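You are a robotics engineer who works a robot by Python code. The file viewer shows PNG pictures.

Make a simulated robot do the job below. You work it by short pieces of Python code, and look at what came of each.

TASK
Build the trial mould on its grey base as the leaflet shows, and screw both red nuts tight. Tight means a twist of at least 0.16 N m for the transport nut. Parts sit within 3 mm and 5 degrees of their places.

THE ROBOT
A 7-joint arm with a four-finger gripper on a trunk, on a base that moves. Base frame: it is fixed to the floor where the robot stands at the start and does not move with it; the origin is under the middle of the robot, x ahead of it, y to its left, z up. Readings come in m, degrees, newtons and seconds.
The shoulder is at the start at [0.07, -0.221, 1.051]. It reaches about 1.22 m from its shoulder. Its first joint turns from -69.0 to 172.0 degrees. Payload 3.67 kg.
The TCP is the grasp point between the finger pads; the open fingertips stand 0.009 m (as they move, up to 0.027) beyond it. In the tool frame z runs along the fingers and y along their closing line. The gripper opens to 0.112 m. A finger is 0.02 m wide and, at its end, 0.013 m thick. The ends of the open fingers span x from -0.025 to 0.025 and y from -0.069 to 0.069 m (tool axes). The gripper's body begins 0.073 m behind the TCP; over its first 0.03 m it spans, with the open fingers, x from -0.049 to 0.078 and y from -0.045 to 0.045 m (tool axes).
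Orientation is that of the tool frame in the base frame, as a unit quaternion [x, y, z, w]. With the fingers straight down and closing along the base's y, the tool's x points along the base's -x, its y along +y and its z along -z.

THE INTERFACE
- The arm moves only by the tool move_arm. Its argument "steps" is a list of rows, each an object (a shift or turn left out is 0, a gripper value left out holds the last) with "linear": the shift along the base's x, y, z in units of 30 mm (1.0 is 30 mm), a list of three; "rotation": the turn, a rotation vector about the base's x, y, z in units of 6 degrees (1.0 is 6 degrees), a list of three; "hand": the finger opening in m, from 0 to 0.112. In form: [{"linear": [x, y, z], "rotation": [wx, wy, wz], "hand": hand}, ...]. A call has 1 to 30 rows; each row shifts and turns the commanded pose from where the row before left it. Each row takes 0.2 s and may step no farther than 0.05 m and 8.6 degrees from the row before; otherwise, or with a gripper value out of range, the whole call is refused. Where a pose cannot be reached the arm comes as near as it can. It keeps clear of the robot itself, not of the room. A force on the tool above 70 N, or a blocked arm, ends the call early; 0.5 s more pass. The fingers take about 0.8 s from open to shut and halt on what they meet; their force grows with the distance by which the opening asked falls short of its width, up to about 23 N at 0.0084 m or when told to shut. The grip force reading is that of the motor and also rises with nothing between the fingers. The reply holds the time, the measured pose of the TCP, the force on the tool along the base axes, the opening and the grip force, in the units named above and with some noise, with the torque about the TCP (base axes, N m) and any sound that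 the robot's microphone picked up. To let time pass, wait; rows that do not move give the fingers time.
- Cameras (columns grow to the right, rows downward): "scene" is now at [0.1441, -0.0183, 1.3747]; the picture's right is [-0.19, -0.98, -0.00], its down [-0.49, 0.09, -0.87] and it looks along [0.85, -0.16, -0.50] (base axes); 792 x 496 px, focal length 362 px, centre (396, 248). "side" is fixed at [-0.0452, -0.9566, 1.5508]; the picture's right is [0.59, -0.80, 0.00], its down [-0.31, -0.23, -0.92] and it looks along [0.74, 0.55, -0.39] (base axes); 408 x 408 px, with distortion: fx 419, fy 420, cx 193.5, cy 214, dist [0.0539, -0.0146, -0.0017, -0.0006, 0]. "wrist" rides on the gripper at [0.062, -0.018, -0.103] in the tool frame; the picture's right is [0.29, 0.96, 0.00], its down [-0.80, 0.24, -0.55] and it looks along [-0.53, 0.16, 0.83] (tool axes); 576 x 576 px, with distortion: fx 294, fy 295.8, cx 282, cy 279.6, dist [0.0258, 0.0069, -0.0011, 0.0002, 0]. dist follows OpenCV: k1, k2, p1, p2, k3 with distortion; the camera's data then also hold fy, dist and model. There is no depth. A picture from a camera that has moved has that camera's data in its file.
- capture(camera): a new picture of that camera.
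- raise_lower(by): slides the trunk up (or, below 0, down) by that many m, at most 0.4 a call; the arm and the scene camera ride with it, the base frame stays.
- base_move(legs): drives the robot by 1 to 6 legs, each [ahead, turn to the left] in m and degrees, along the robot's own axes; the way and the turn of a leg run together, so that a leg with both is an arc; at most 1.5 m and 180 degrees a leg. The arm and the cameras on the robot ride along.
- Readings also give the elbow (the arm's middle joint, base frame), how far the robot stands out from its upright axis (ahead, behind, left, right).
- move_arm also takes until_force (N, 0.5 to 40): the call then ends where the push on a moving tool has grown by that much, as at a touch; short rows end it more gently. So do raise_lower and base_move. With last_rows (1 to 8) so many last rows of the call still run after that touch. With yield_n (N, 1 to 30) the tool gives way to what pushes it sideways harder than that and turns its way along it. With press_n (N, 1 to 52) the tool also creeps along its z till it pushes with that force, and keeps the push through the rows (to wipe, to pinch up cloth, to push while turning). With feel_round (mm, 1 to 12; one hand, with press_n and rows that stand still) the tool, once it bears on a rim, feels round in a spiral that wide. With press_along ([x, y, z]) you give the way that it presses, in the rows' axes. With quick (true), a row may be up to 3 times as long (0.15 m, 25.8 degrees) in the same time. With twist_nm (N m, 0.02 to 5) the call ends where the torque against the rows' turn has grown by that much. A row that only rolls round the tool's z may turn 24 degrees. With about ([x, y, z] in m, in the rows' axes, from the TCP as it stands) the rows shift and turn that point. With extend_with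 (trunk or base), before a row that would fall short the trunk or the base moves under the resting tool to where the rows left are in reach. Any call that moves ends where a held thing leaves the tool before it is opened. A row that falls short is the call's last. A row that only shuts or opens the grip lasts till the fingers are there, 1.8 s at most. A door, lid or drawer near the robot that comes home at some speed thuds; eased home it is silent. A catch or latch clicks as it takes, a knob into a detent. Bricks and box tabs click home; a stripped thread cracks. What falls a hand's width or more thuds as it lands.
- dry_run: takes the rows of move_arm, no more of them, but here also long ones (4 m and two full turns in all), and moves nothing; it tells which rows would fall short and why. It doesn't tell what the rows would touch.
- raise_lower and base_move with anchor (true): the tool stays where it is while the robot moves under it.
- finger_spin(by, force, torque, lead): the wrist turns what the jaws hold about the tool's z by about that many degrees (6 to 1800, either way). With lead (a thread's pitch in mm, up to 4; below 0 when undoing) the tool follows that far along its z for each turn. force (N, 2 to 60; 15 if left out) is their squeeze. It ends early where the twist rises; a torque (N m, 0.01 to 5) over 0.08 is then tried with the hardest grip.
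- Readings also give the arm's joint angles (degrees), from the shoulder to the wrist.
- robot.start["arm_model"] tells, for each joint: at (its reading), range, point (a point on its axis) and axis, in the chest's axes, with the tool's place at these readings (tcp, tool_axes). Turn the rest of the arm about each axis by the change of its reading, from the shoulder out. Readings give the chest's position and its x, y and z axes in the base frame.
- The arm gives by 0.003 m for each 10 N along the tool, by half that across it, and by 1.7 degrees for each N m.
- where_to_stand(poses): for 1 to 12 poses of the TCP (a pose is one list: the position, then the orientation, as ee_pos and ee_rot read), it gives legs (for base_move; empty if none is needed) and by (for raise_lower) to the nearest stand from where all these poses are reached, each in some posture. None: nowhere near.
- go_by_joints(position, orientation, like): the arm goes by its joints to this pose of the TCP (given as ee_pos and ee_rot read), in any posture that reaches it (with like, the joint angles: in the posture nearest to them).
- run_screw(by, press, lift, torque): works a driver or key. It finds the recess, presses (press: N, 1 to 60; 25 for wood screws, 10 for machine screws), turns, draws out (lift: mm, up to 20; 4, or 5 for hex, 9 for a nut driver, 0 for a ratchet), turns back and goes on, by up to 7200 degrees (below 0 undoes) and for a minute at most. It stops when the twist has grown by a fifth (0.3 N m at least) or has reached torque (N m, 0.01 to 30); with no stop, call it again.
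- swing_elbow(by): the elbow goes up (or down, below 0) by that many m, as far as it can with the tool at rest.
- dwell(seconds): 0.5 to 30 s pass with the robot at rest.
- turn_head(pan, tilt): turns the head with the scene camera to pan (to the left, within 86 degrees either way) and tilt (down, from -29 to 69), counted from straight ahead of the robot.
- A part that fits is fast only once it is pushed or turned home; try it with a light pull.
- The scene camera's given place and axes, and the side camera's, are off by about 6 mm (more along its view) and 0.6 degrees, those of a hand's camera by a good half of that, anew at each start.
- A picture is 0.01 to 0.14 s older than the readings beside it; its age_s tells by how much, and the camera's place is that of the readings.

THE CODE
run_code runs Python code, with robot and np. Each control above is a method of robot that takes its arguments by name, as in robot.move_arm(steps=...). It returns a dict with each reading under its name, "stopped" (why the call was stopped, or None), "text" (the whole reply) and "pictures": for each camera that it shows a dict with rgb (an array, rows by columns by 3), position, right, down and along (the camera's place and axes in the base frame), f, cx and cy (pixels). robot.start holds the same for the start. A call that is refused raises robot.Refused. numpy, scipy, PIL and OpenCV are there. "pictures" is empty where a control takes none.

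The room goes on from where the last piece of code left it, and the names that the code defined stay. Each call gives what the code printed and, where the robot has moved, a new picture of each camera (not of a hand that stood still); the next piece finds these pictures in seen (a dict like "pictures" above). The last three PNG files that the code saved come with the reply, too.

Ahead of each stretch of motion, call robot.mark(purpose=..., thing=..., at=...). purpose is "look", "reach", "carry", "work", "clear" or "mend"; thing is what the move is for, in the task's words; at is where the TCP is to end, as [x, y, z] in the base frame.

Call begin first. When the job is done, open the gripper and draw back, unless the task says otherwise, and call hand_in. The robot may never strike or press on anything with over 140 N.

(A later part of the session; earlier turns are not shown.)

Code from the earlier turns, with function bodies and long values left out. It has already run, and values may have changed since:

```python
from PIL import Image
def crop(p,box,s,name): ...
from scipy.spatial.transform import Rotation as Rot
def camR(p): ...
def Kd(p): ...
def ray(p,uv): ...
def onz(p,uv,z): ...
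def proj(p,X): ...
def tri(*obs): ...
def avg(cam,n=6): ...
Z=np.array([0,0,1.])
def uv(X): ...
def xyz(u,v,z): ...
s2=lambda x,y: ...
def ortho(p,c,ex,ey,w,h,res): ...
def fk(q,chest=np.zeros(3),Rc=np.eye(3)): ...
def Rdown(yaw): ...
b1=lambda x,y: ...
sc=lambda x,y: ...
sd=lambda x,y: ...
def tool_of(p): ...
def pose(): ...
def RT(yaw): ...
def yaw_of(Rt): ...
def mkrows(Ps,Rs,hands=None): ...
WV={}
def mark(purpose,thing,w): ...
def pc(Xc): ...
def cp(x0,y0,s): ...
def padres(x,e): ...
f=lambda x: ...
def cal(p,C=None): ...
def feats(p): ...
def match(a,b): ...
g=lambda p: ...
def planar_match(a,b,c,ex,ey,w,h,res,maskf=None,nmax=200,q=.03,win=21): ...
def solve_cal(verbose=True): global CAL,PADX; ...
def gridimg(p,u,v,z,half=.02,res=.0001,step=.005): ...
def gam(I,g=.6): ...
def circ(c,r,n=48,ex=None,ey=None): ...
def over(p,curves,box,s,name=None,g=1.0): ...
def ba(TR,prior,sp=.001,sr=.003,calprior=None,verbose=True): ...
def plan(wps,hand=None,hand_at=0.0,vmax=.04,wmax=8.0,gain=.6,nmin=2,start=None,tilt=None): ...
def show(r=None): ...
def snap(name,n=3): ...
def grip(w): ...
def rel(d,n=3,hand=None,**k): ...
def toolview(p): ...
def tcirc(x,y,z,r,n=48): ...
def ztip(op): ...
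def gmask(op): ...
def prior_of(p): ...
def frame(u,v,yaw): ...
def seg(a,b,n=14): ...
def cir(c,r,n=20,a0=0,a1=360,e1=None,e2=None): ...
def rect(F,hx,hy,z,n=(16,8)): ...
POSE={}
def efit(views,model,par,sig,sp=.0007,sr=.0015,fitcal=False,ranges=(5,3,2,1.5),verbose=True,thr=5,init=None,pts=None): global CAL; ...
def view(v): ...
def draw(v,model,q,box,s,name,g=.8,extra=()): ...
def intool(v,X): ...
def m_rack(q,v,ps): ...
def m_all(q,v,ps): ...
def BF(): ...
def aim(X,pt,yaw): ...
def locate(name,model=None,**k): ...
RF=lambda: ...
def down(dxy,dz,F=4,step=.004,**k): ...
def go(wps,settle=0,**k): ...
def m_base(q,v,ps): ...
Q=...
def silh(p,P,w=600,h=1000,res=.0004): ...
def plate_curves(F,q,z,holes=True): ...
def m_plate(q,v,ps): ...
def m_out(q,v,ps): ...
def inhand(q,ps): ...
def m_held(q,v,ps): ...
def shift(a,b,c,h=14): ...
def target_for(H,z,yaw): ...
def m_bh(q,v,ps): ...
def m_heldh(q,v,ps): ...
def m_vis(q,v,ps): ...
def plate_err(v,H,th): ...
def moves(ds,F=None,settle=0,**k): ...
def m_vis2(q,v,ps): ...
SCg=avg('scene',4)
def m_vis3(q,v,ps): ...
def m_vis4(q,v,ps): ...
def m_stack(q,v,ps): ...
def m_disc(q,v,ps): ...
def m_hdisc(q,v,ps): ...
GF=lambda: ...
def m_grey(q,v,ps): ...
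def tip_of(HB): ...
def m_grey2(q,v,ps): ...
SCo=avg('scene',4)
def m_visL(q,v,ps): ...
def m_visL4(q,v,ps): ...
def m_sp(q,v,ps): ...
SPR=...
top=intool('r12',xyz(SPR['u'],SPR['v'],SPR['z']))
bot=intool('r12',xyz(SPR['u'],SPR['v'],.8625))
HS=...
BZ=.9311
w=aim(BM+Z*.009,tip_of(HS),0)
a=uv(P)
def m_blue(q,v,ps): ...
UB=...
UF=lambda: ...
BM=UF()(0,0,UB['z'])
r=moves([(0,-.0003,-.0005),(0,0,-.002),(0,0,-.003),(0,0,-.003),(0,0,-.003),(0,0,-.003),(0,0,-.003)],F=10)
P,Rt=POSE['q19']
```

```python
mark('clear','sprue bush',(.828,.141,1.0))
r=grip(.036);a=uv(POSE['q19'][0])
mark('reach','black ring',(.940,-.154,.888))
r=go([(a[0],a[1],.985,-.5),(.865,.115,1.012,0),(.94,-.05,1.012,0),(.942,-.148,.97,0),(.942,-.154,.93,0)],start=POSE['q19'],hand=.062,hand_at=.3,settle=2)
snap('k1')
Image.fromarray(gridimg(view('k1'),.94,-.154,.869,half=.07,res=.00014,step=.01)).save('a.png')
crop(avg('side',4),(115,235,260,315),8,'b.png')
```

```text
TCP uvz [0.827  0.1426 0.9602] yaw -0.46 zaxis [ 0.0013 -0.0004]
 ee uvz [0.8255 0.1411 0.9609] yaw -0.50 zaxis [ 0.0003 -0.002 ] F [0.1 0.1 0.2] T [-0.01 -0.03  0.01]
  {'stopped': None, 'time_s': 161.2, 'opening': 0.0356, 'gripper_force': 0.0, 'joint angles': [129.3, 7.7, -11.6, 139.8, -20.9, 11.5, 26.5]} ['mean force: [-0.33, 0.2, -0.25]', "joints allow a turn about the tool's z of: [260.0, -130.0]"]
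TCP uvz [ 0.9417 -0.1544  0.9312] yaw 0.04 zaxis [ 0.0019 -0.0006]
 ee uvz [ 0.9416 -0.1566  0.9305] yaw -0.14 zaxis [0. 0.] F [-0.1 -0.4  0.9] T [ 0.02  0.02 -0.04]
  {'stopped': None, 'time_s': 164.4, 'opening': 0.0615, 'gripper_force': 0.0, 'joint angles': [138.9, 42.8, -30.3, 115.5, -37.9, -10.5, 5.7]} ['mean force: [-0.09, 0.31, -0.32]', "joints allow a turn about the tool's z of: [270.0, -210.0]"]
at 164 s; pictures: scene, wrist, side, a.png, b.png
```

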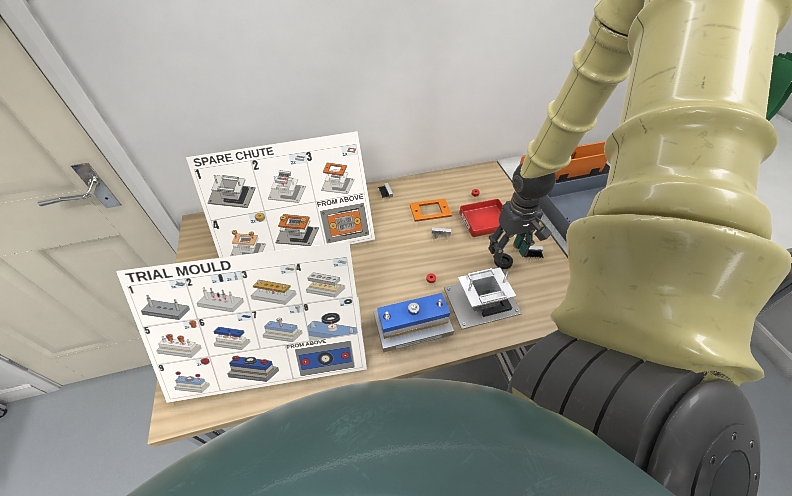

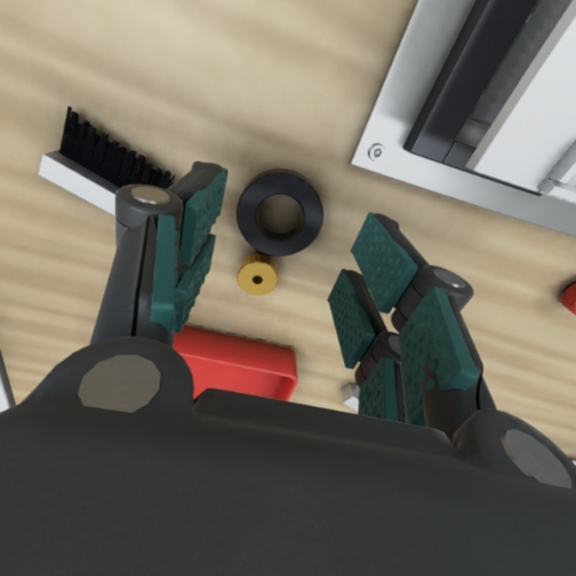

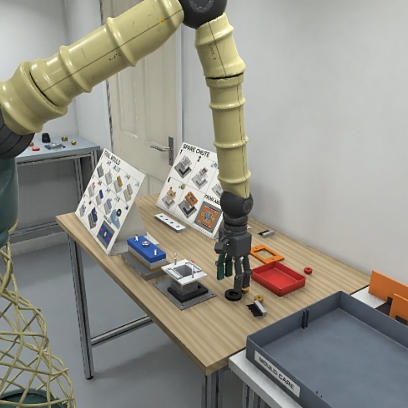

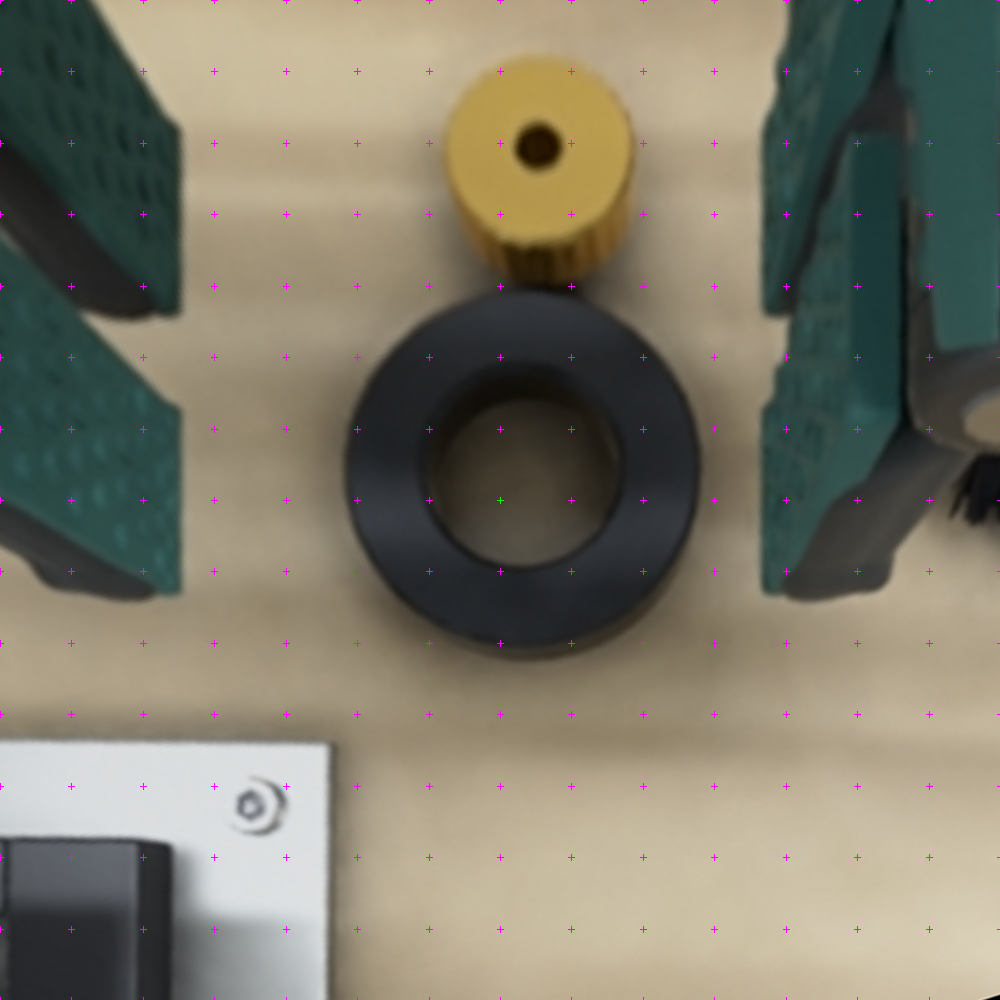

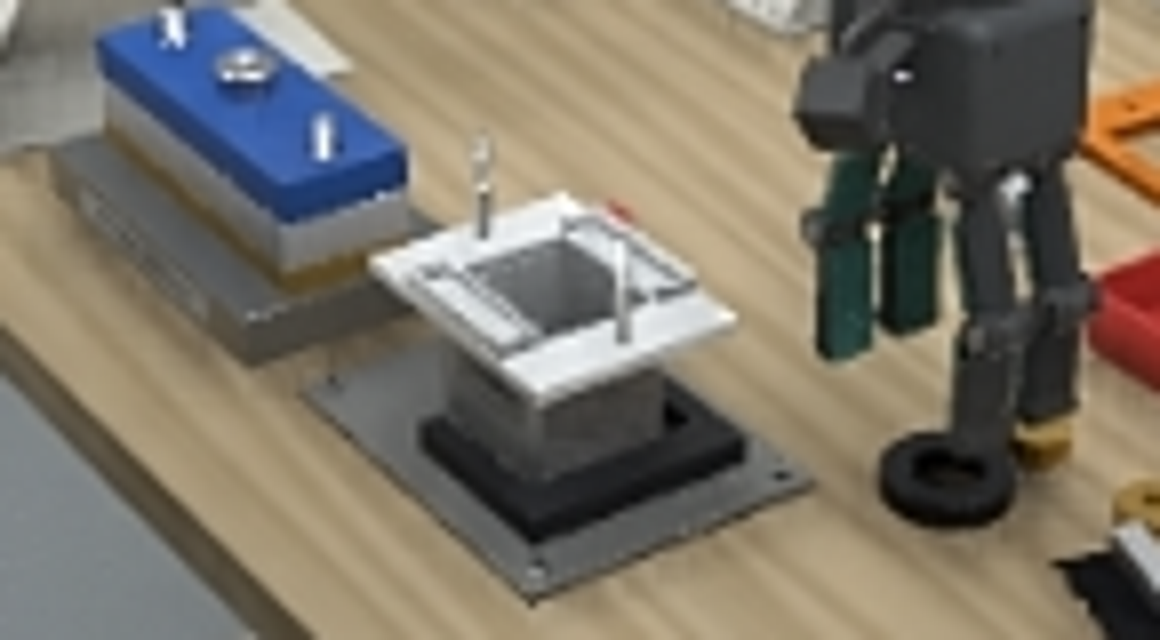

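```python
P=uv(prior_of(WV['k1'])[0]);d=np.array([.9448,-.157,.8895])-P
r=moves([(d[0]*.4,d[1]*.4,-.006),(d[0]*.4,d[1]*.4,-.01),(d[0]*.2,d[1]*.2,-.01),(0,0,(d[2]+.026)*.6),(0,0,(d[2]+.026)*.4)],settle=1)
snap('k2')
def m_ring(q,v,ps):
    c=xyz(q['u'],q['v'],q['z']);return [cir(c,q['ro'],24,-80,80),cir(c-Z*q['h'],q['ro'],16,130,230),cir(c-Z*.001,q['ri'],14,130,230)]
KR=efit(['k1','k2'],m_ring,dict(u=.9448,v=-.157,z=.869,h=.008,ro=.0249,ri=.0135),dict(u=.002,v=.002,z=.002,h=.002,ro=.0002,ri=.001),ranges=(4,2,1.5))
print(intool('k2',xyz(KR['u'],KR['v'],KR['z'])))
draw('k2',m_ring,KR,(180,140,400,330),5,'a.png',.6);
```

```text
TCP uvz [ 0.9444 -0.1555  0.8889] yaw 0.18 zaxis [0.0008 0.0024]
 ee uvz [ 0.9447 -0.1566  0.8883] yaw -0.14 zaxis [0. 0.] F [-0.5  0.  -0.1] T [ 0.05 -0.05  0.  ]
  {'stopped': None, 'time_s': 165.9, 'opening': 0.0615, 'gripper_force': 0.1, 'joint angles': [132.5, 44.2, -27.0, 112.7, -37.7, -8.0, 5.9]} ["joints allow a turn about the tool's z of: [270.0, -210.0]"]
{'u': (0.94439, 0.00063), 'v': (-0.15674, 0.0005), 'z': (0.86868, 0.00102), 'h': (0.01068, 0.0006), 'ro': (0.02489, 0.00017), 'ri': (0.01336, 0.00013)}
k1 [ 0.9413 -0.1552  0.9308] yaw -0.05 [0.0011 0.    ] d [-0.0003  0.0003 -0.    ] n 53 med 0.13
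k2 [ 0.9449 -0.1564  0.8887] yaw 0.02 [0.0004 0.0013] d [ 0.0003 -0.0003  0.0001] n 46 med 0.14
[ 0.0005 -0.0003  0.02  ]
at 166 s; pictures: scene, wrist, side, a.png
```

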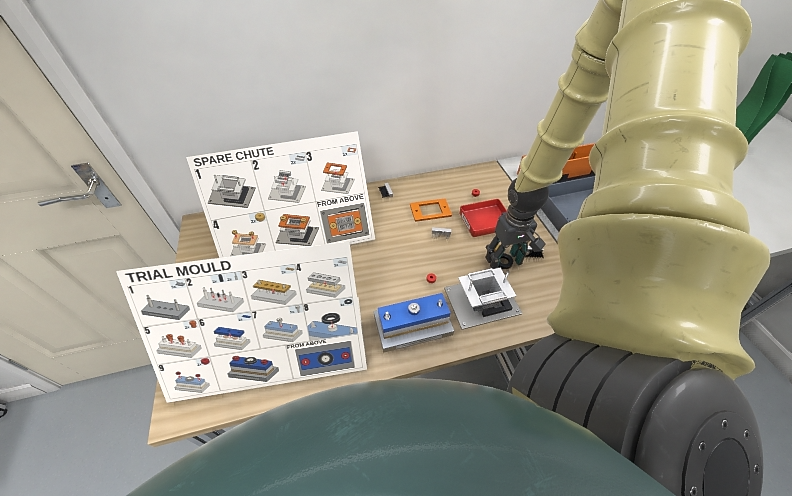

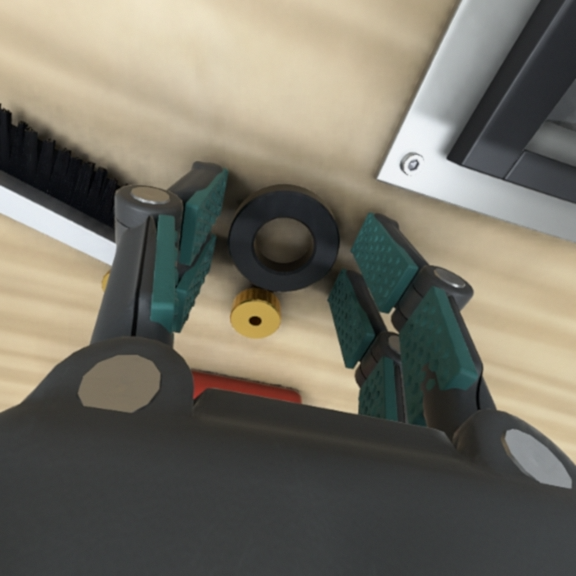

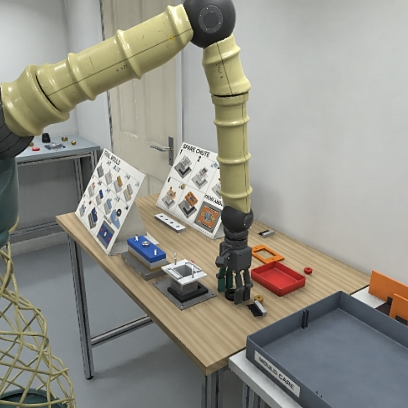

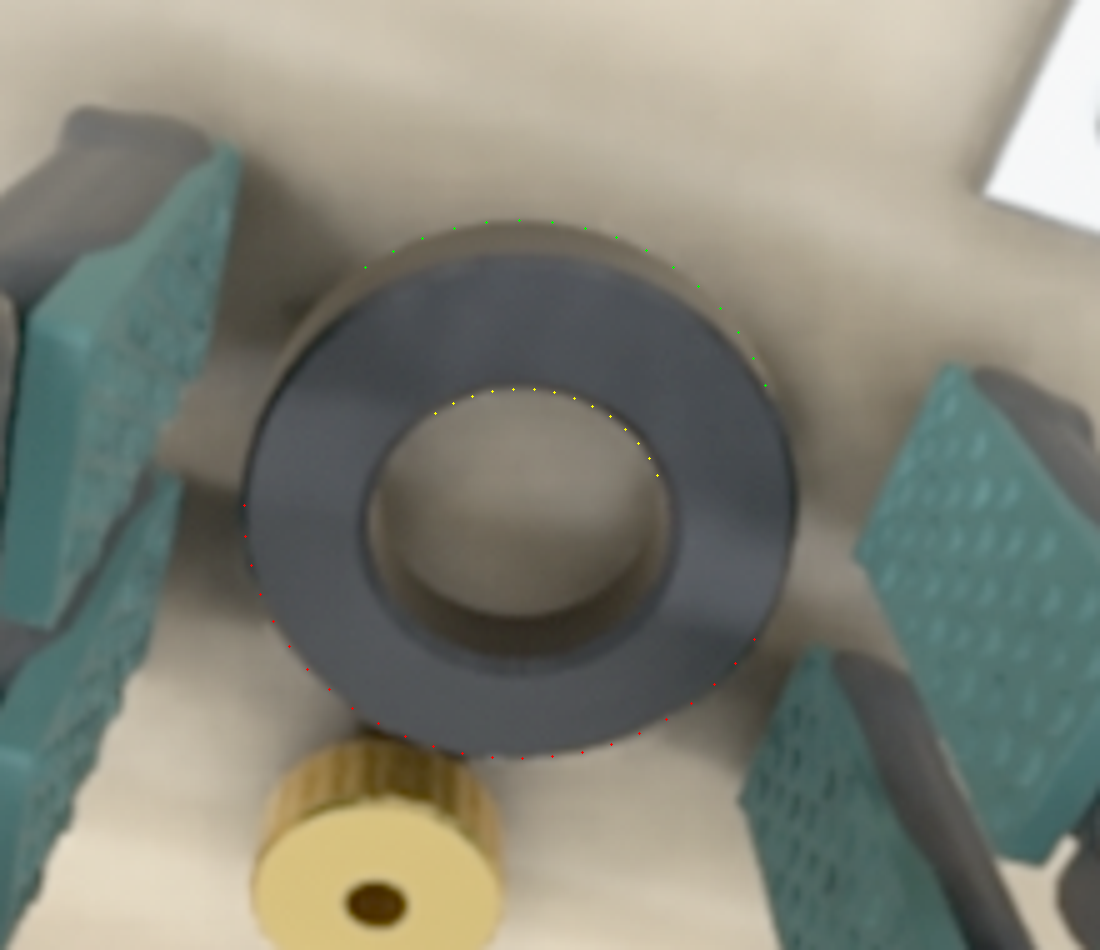

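```python
r=grip(0.0);snap('k3');assert .046<r['opening']<.052
def m_hring(q,v,ps):
    P,Rt=ps;Rl=Rt@Rot.from_rotvec(np.radians([q['rx'],q['ry'],0])).as_matrix();c=P+Rt@np.array([q['x'],q['y'],q['zt']]);k=dict(e1=Rl[:,0],e2=Rl[:,1])
    return [cir(c,q['ro'],24,100,260,**k),cir(c+Rl[:,2]*q['h'],q['ro'],16,-50,50,**k),cir(c+Rl[:,2]*.001,q['ri'],14,-50,50,**k),cir(c+Rl[:,2]*.009,q['ri'],14,120,210,**k)]
HK=efit(['k3'],m_hring,dict(x=.0003,y=0,zt=.02,rx=0,ry=0,ro=KR['ro'],ri=KR['ri'],h=.0102),dict(x=.0005,y=.001,zt=.001),ranges=(3,2,1))
SM=xyz(.8281,.1413,.9416)
w=aim(SM+Z*.007,tip_of(HK),0);a=uv(POSE['k2'][0])
mark('carry','black ring',(w[0],w[1],.962))
r=go([(a[0],a[1],.93,0),(a[0],a[1]+.012,.985,0),(.935,-.04,1.015,0),(.87,.115,1.012,0),(w[0]+.005,w[1]-.002,.995,0),w],start=POSE['k2'],settle=3)
snap('q20');HK2=efit(['q20'],m_hring,HK,dict(x=.0005,y=.001,zt=.001),ranges=(2,1))
efit(['q20'],m_blue,UB,{},sp=.001,ranges=(4,2,1,1));P,Rt=POSE['q20'];e=uv(P+Rt@tip_of(HK)-SM);print('err',e)
draw('q20',m_blue,UB,(120,90,460,330),4,'a.png',extra=[circ(SM,SPR['ri']),circ(SM,SPR['ro'])]+[c[0] for c in m_hring(HK,0,POSE['q20'])]);
```

```text
TCP uvz [ 0.9442 -0.1553  0.8891] yaw 0.20 zaxis [-0.0003  0.0024]
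 ee uvz [ 0.9446 -0.1565  0.8886] yaw 0.08 zaxis [-0.0003  0.002 ] F [ 1.2 -0.   2.1] T [ 0.01  0.03 -0.02]
  {'stopped': None, 'time_s': 167.0, 'opening': 0.0474, 'gripper_force': 22.3, 'joint angles': [132.6, 44.2, -27.1, 112.7, -37.6, -8.1, 5.8]} ['mean force: [0.18, -0.28, 1.5]', "joints allow a turn about the tool's z of: [270.0, -210.0]"]
{'x': (2e-05, 8e-05), 'y': (5e-05, 6e-05), 'zt': (0.01975, 0.00018)}
k3 [ 0.9444 -0.1559  0.8889] yaw 0.14 [-0.0003  0.0022] d [-0.  0.  0.] n 50 med 0.13
TCP uvz [0.8283 0.1435 0.9778] yaw 0.03 zaxis [-0.0006  0.0015]
 ee uvz [0.8281 0.1419 0.9798] yaw 0.08 zaxis [-0.0003  0.002 ] F [ 0.3  0.2 -0.9] T [-0.02 -0.01  0.03]
  {'stopped': None, 'time_s': 170.4, 'opening': 0.0474, 'gripper_force': 22.4, 'joint angles': [131.9, 7.6, -11.9, 140.6, -23.2, 9.7, 28.0]} ['mean force: [0.12, -0.04, -1.52]', "joints allow a turn about the tool's z of: [260.0, -140.0]"]
{'x': (-0.0001, 9e-05), 'y': (3e-05, 6e-05), 'zt': (0.02001, 0.00018)}
q20 [0.8282 0.1427 0.9788] yaw 0.06 [-0.0005  0.0017] d [0. 0. 0.] n 54 med 0.23
{}
q20 [0.828  0.1424 0.9788] yaw 0.05 [-0.0038  0.0011] d [-0.0002 -0.0003 -0.    ] n 43 med 0.16
err [-0.0002  0.0012  0.0072]
at 170 s; pictures: scene, wrist, side, a.png
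```

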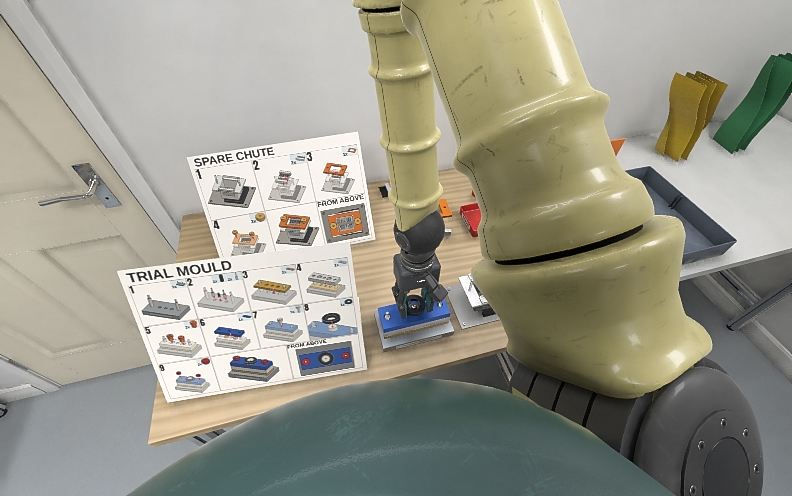

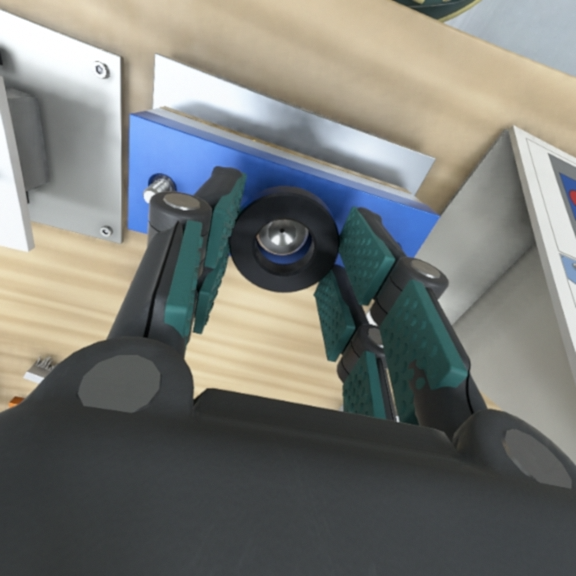

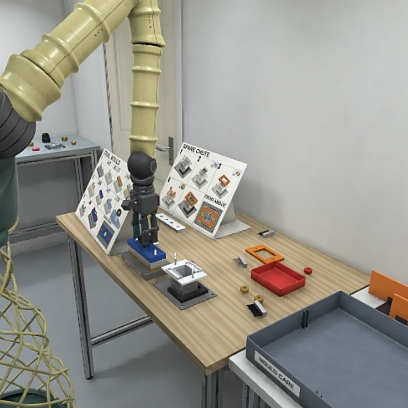

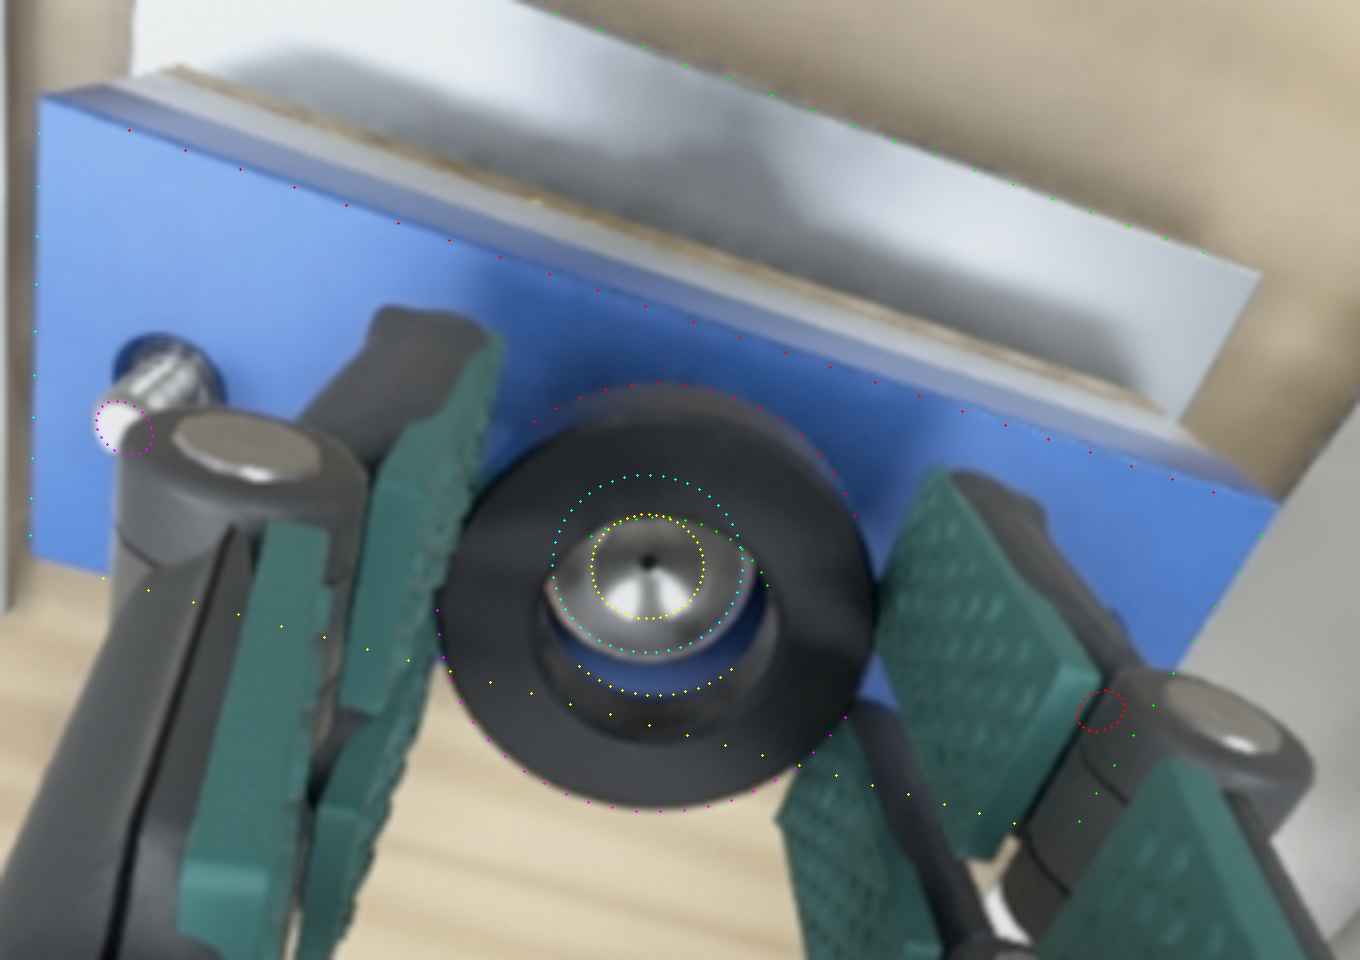

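```python
r=down((.0002,-.0009),.0072+.0102+.0015,F=8,step=.0035)
snap('q21');efit(['q21'],m_blue,UB,{},sp=.001,ranges=(4,2,1,1));P,Rt=POSE['q21'];e=uv(P+Rt@tip_of(HK)-SM);print('err',e)
draw('q21',m_blue,UB,(100,90,480,330),3.5,'a.png',extra=[circ(SM,SPR['ri']),circ(SM,SPR['ro'])]+[c[0] for c in m_hring(HK,0,POSE['q21'])])
def m_nut(q,v,ps):
    c=xyz(q['u'],q['v'],q['z']);return [cir(c,q['ri'],20),cir(c,q['ro'],32)]
_sv=dict(POSE)
N1=efit(['b5','b6b','b7','b8','q10','q11','b9'],m_nut,dict(u=.9403,v=.0553,z=.8746,ri=.004,ro=.0125),dict(u=.002,v=.002,z=.002,ri=.001,ro=.001),ranges=(3,2,1))
c=xyz(N1['u'],N1['v'],N1['z'])
Image.fromarray(np.hstack([draw('b5',m_nut,N1,(20,100,110,190),7,None,extra=[circ(c-Z*.014,.013)]),over(view('b2'),[circ(c,N1['ri']),circ(c,N1['ro']),circ(c-Z*.014,.013)],(75,270,165,360),7)])).save('b.png')
POSE.update(_sv)
```

```text
TCP uvz [0.829  0.1419 0.9605] yaw 0.18 zaxis [-0.0014  0.0029]
 ee uvz [0.828  0.1418 0.9618] yaw -0.03 zaxis [-0.002  -0.0003] F [-0.3  0.4  0.7] T [0.   0.   0.05]
  {'stopped': None, 'time_s': 172.0, 'opening': 0.0474, 'gripper_force': 22.8, 'joint angles': [129.1, 7.5, -11.7, 139.5, -22.8, 11.4, 27.8]} ["joints allow a turn about the tool's z of: [260.0, -130.0]"]
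{}
q21 [0.8284 0.1433 0.962 ] yaw 0.05 [-0.0027  0.0013] d [-0.0001  0.0015  0.0009] n 41 med 0.11
err [ 0.0002  0.0021 -0.0095]
{'u': (0.93983, 0.00067), 'v': (0.05543, 0.0003), 'z': (0.87522, 0.00093), 'ri': (0.00417, 3e-05), 'ro': (0.01226, 7e-05)}
b5 [0.8359 0.1243 0.9488] yaw 54.82 [ 0.0019 -0.0033] d [-0.0001 -0.0006  0.0001] n 48 med 0.14
b6b [0.8366 0.1279 0.9429] yaw 54.85 [ 0.0022 -0.004 ] d [-0.0003  0.     -0.    ] n 47 med 0.16
b7 [0.8363 0.126  0.9367] yaw 54.85 [ 0.0006 -0.0031] d [-0.0004 -0.0006  0.0001] n 47 med 0.13
b8 [0.8364 0.1262 0.9244] yaw 54.84 [ 0.0018 -0.0029] d [-0.0002 -0.0003  0.0001] n 39 med 0.09
q10 [0.826  0.1117 0.9725] yaw 88.98 [ 0.0025 -0.0008] d [ 0.0005  0.0004 -0.0003] n 41 med 0.07
q11 [0.827  0.1132 0.9691] yaw 89.00 [ 0.0032 -0.0011] d [-0.0001  0.0006 -0.0006] n 37 med 0.08
b9 [0.836  0.1562 0.9438] yaw -55.00 [-0.0011 -0.0006] d [0.0007 0.0005 0.0005] n 39 med 0.11
at 172 s; pictures: scene, wrist, side, a.png, b.png
```

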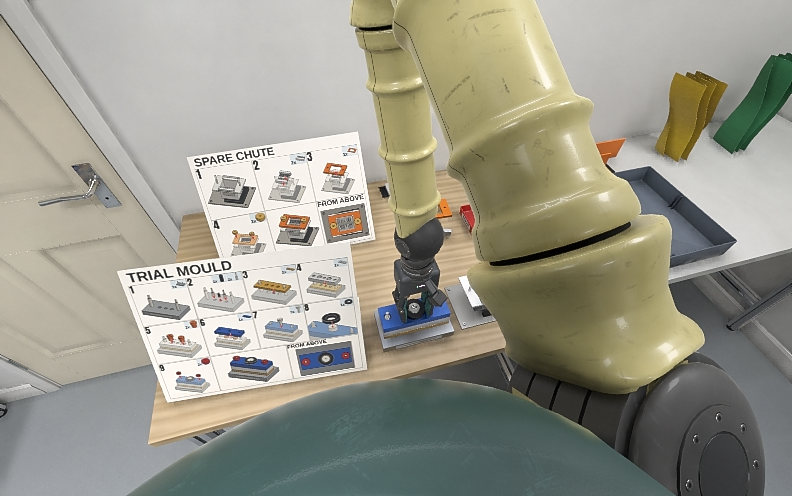

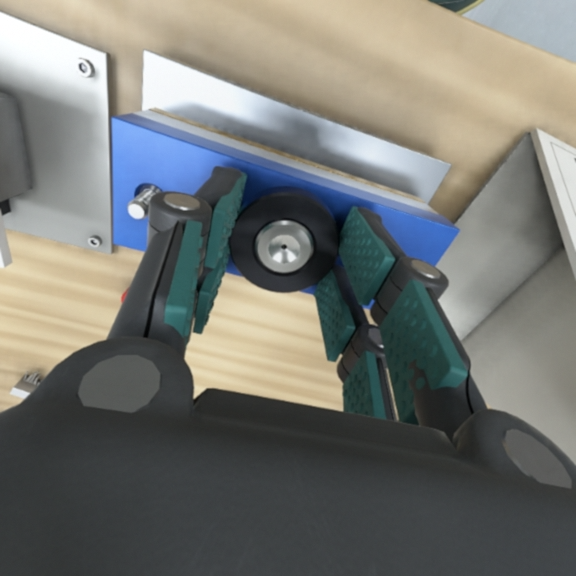

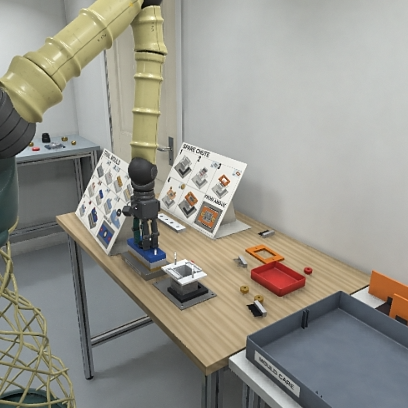

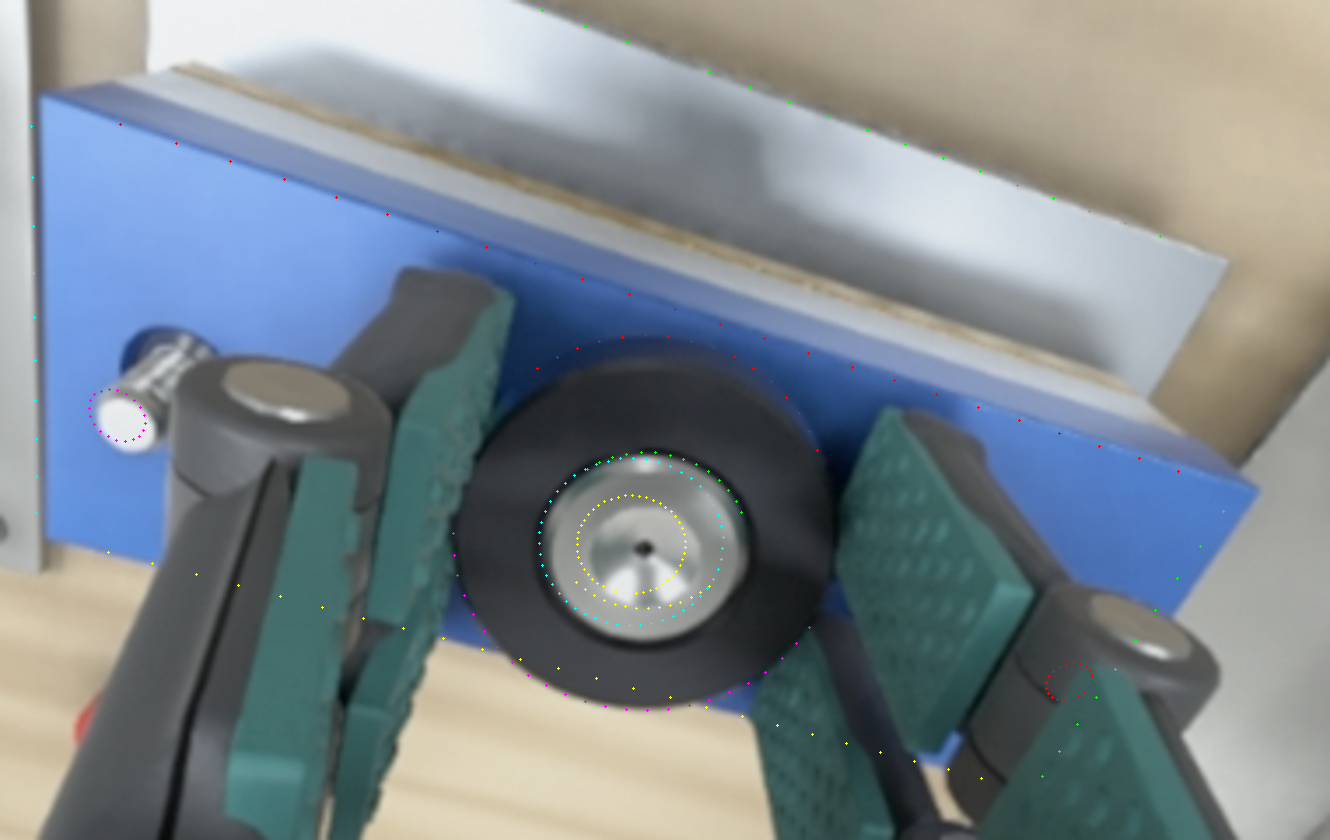

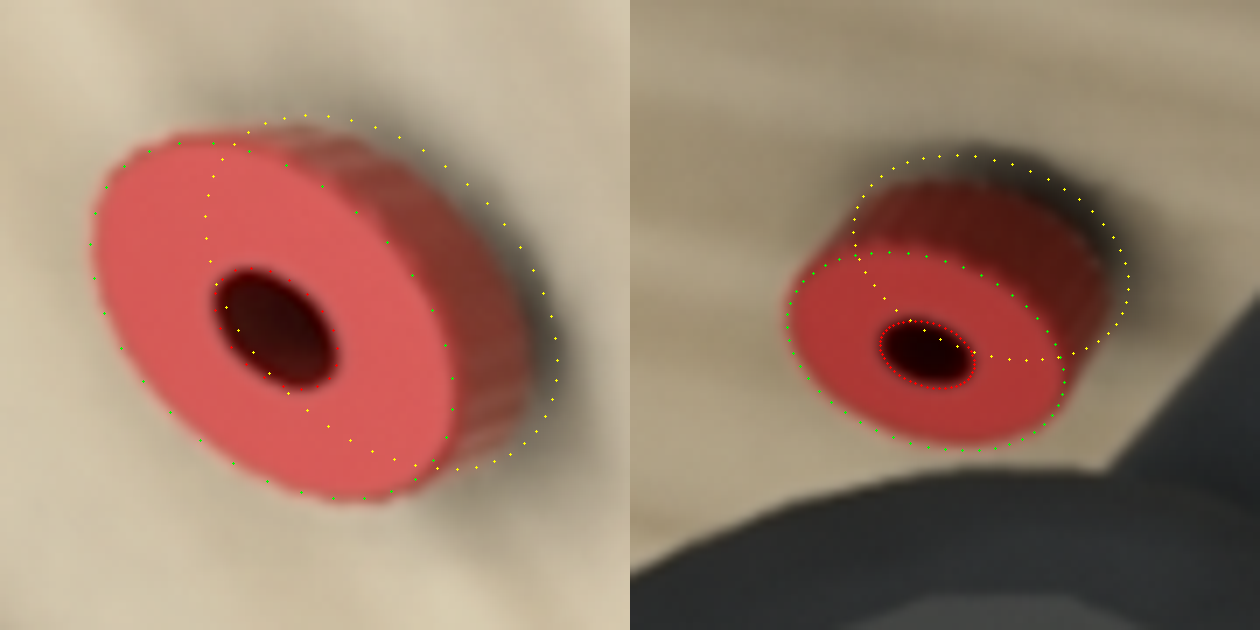

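```python
mark('clear','black ring',(.828,.141,1.0))
r=grip(.058);P,Rt=prior_of(WV['q21']);a=uv(P)
mark('reach','red nut',(N1['u'],N1['v'],.895))
r=go([(a[0],a[1],.985,0),(.86,.125,1.005,12),(.93,.066,.985,40),(N1['u'],N1['v'],.95,45),(N1['u'],N1['v'],.918,45)],start=(P,Rt),hand=.036,hand_at=.3,settle=2,vmax=.03)
snap('n1')
N1b=efit(['n1'],m_nut,N1,dict(u=.002,v=.002,z=.0007),ranges=(5,3,2,1))
print(intool('n1',xyz(N1b['u'],N1b['v'],N1b['z'])))
draw('n1',m_nut,N1b,(220,160,350,290),7,'a.png')
crop(avg('side',4),(115,225,215,295),10,'b.png')
```

```text
TCP uvz [0.8278 0.1419 0.9602] yaw 0.15 zaxis [-0.0009  0.0018]
 ee uvz [0.8276 0.1406 0.9604] yaw -0.03 zaxis [-0.002  -0.0003] F [ 0.  -0.1 -0.3] T [-0.04 -0.04 -0.05]
  {'stopped': None, 'time_s': 172.8, 'opening': 0.0574, 'gripper_force': 0.1, 'joint angles': [129.0, 7.5, -11.8, 139.5, -22.8, 11.5, 27.8]} ['mean force: [-0.32, 0.25, 0.52]', "joints allow a turn about the tool's z of: [260.0, -130.0]"]
TCP uvz [0.9383 0.0571 0.9155] yaw 45.07 zaxis [0.0028 0.0036]
 ee uvz [0.9382 0.0549 0.9161] yaw 44.99 zaxis [ 0.0028 -0.0006] F [-0.4 -0.3 -0.2] T [-0.02 -0.02 -0.03]
  {'stopped': None, 'time_s': 175.5, 'opening': 0.0353, 'gripper_force': 0.1, 'joint angles': [126.2, 21.1, -15.5, 123.7, -50.7, 0.8, -1.6]} ['mean force: [-0.47, -0.07, -0.07]', "joints allow a turn about the tool's z of: [320.0, -220.0]"]
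{'u': (0.93898, 0.00067), 'v': (0.05594, 0.00068), 'z': (0.87557, 0.00055)}
n1 [0.9383 0.0559 0.9154] yaw 45.03 [0.0028 0.0015] d [ 0.0001 -0.0001 -0.0003] n 43 med 0.13
[-0.0003 -0.0004  0.0399]
at 175 s; pictures: scene, wrist, side, a.png, b.png
```

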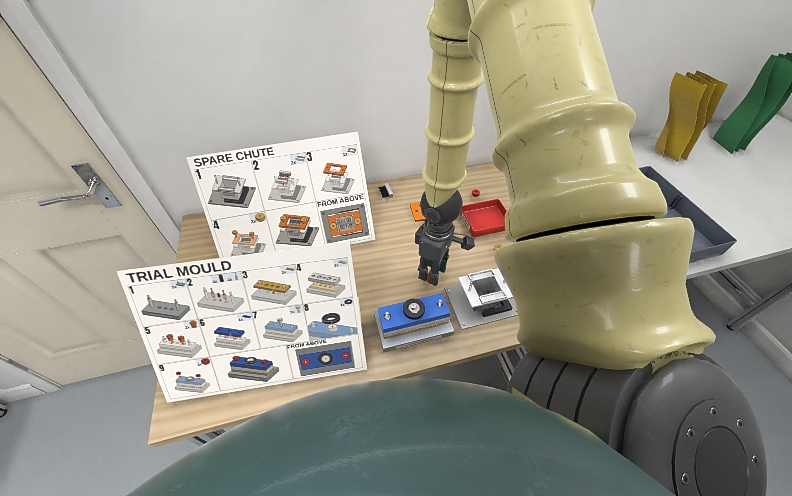

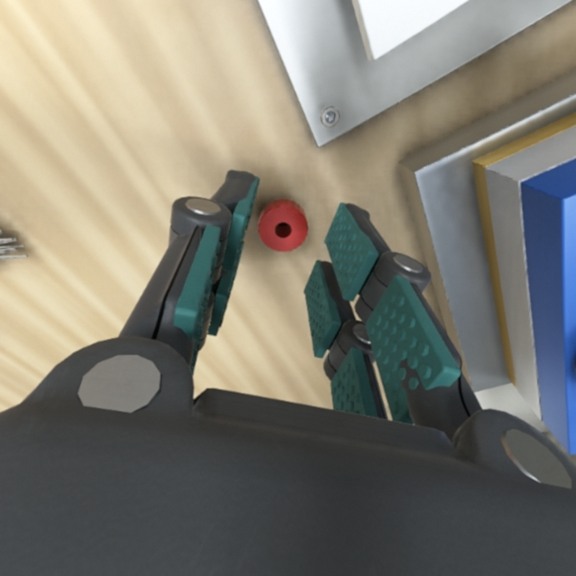

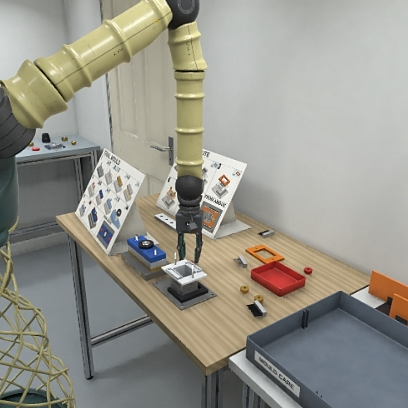

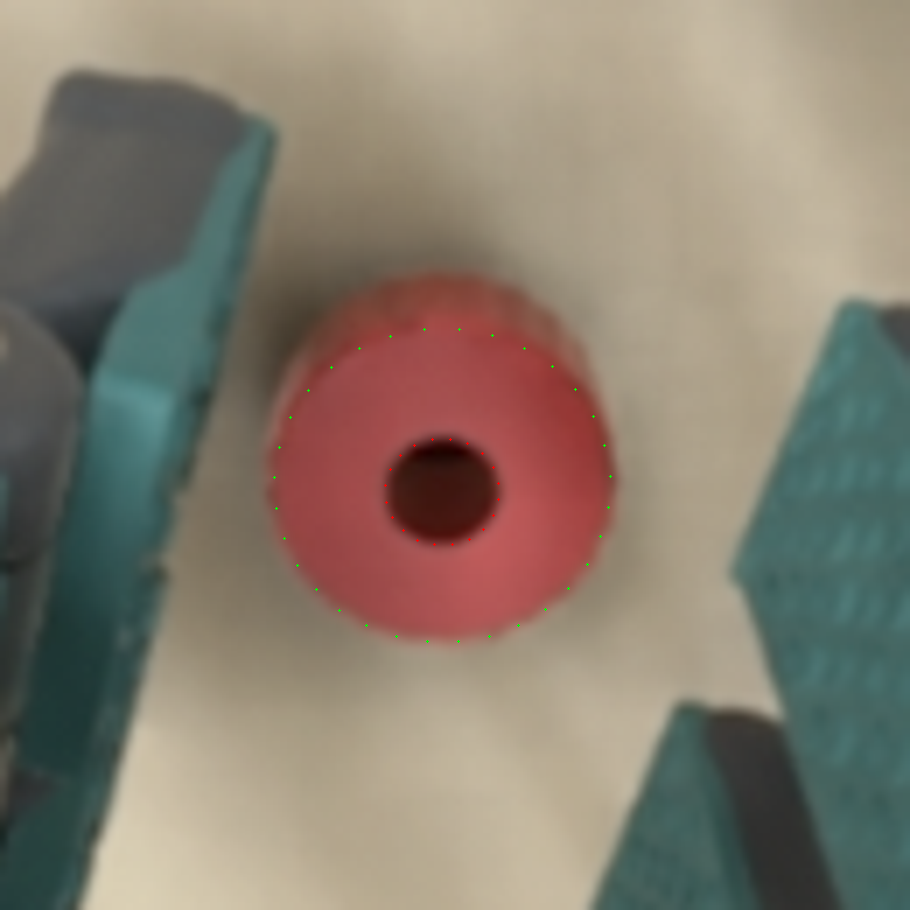

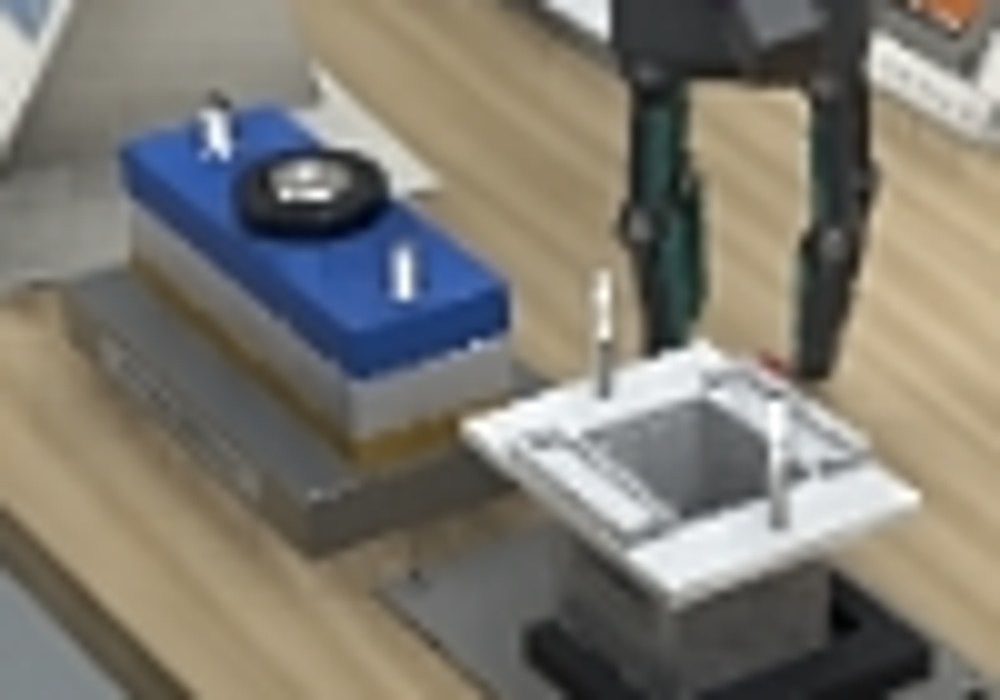

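```python
P=uv(POSE['n1'][0])
r=rel((.0004,0,.8945-P[2]),3)
r=grip(0.0);snap('n2');assert .019<r['opening']<.026
def m_hnut(q,v,ps):
    P,Rt=ps;Rl=Rt@Rot.from_rotvec(np.radians([q['rx'],q['ry'],0])).as_matrix();c=P+Rt@np.array([q['x'],q['y'],q['zt']]);k=dict(e1=Rl[:,0],e2=Rl[:,1])
    return [cir(c,q['ri'],24,**k),cir(c+Rl[:,2]*.0005,q['ro'],24,80,240,**k),cir(c+Rl[:,2]*q['hk'],q['ro'],16,-60,40,**k)]
HN=efit(['n2'],m_hnut,dict(x=0,y=0,zt=.019,rx=0,ry=0,ri=N1['ri'],ro=.0126,hk=.0105,h=.0152),dict(x=.0003,y=.001,zt=.001,ro=.0005,hk=.002,ri=.0002),ranges=(3,2,1))
draw('n2',m_hnut,HN,(230,180,340,300),7,'b.png')
STR=BF()(0,-Q['pp'],Q['pz']);STL=BF()(0,Q['pp'],Q['pz'])
w=aim(STR+Z*.007,tip_of(HN),45);a=uv(POSE['n2'][0])
mark('carry','red nut',(w[0],w[1],.978))
r=go([(a[0],a[1],.935,45),(a[0]-.015,a[1]+.006,.99,45),(.87,w[1]-.004,1.01,45),(w[0]+.004,w[1],1.0,45),w],start=POSE['n2'],settle=3,vmax=.03)
snap('q22')
def m_blue2(q,v,ps): return m_blue(UB,v,ps)+m_vis4(0,0,0)[1:3]
efit(['q22'],m_blue2,Q,{},sp=.001,ranges=(6,4,2,1,1));P,Rt=POSE['q22'];e=uv(P+Rt@tip_of(HN)-STR);print('err',e)
draw('q22',m_blue2,Q,(130,70,450,330),4,'a.png',extra=[c[0] for c in m_hnut(HN,0,POSE['q22'])]);
```

```text
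TCP uvz [0.9399 0.0555 0.8958] yaw 45.03 zaxis [0.0033 0.0023]
 ee uvz [0.9404 0.0541 0.8955] yaw 44.99 zaxis [ 0.0011 -0.0017] F [ 0.3 -0.7 -0.2] T [0.02 0.02 0.05]
  {'stopped': None, 'time_s': 176.3, 'opening': 0.0353, 'gripper_force': 0.1, 'joint angles': [123.3, 20.4, -15.3, 122.4, -50.1, 2.7, -1.4]} ["joints allow a turn about the tool's z of: [320.0, -220.0]"]
TCP uvz [0.94   0.0552 0.8956] yaw 45.04 zaxis [0.0033 0.0028]
 ee uvz [0.9405 0.0537 0.8952] yaw 44.99 zaxis [ 0.0028 -0.0006] F [ 0.5 -0.6 -0.4] T [-0.    0.03 -0.01]
  {'stopped': None, 'time_s': 176.9, 'opening': 0.0231, 'gripper_force': 22.8, 'joint angles': [123.2, 20.6, -15.3, 122.4, -50.1, 2.6, -1.5]} ['mean force: [0.13, -0.18, 0.08]', "joints allow a turn about the tool's z of: [320.0, -220.0]"]
{'x': (0.00018, 0.00025), 'y': (-0.00015, 9e-05), 'zt': (0.02006, 0.00052), 'ro': (0.01244, 9e-05), 'hk': (0.01122, 0.00037), 'ri': (0.00418, 3e-05)}
n2 [0.9402 0.0544 0.8954] yaw 45.01 [0.003  0.0011] d [0. 0. 0.] n 42 med 0.05
TCP uvz [0.8264 0.0807 0.989 ] yaw 45.03 zaxis [0.003  0.0021]
 ee uvz [0.8256 0.0778 0.99  ] yaw 44.99 zaxis [ 0.0011 -0.0017] F [-0.3  0.9 -0.7] T [-0.01 -0.   -0.04]
  {'stopped': None, 'time_s': 179.5, 'opening': 0.0231, 'gripper_force': 22.8, 'joint angles': [133.2, 9.7, -20.9, 141.3, -46.2, 12.2, -2.0]} ['mean force: [0.04, -0.08, -0.51]', "joints allow a turn about the tool's z of: [310.0, -150.0]"]
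{}
q22 [0.826  0.0796 0.9908] yaw 44.95 [0.0017 0.0002] d [-0.      0.0003  0.0013] n 33 med 0.10
err [-0.0008 -0.0001  0.009 ]
at 179 s; pictures: scene, wrist, side, b.png, a.png
```

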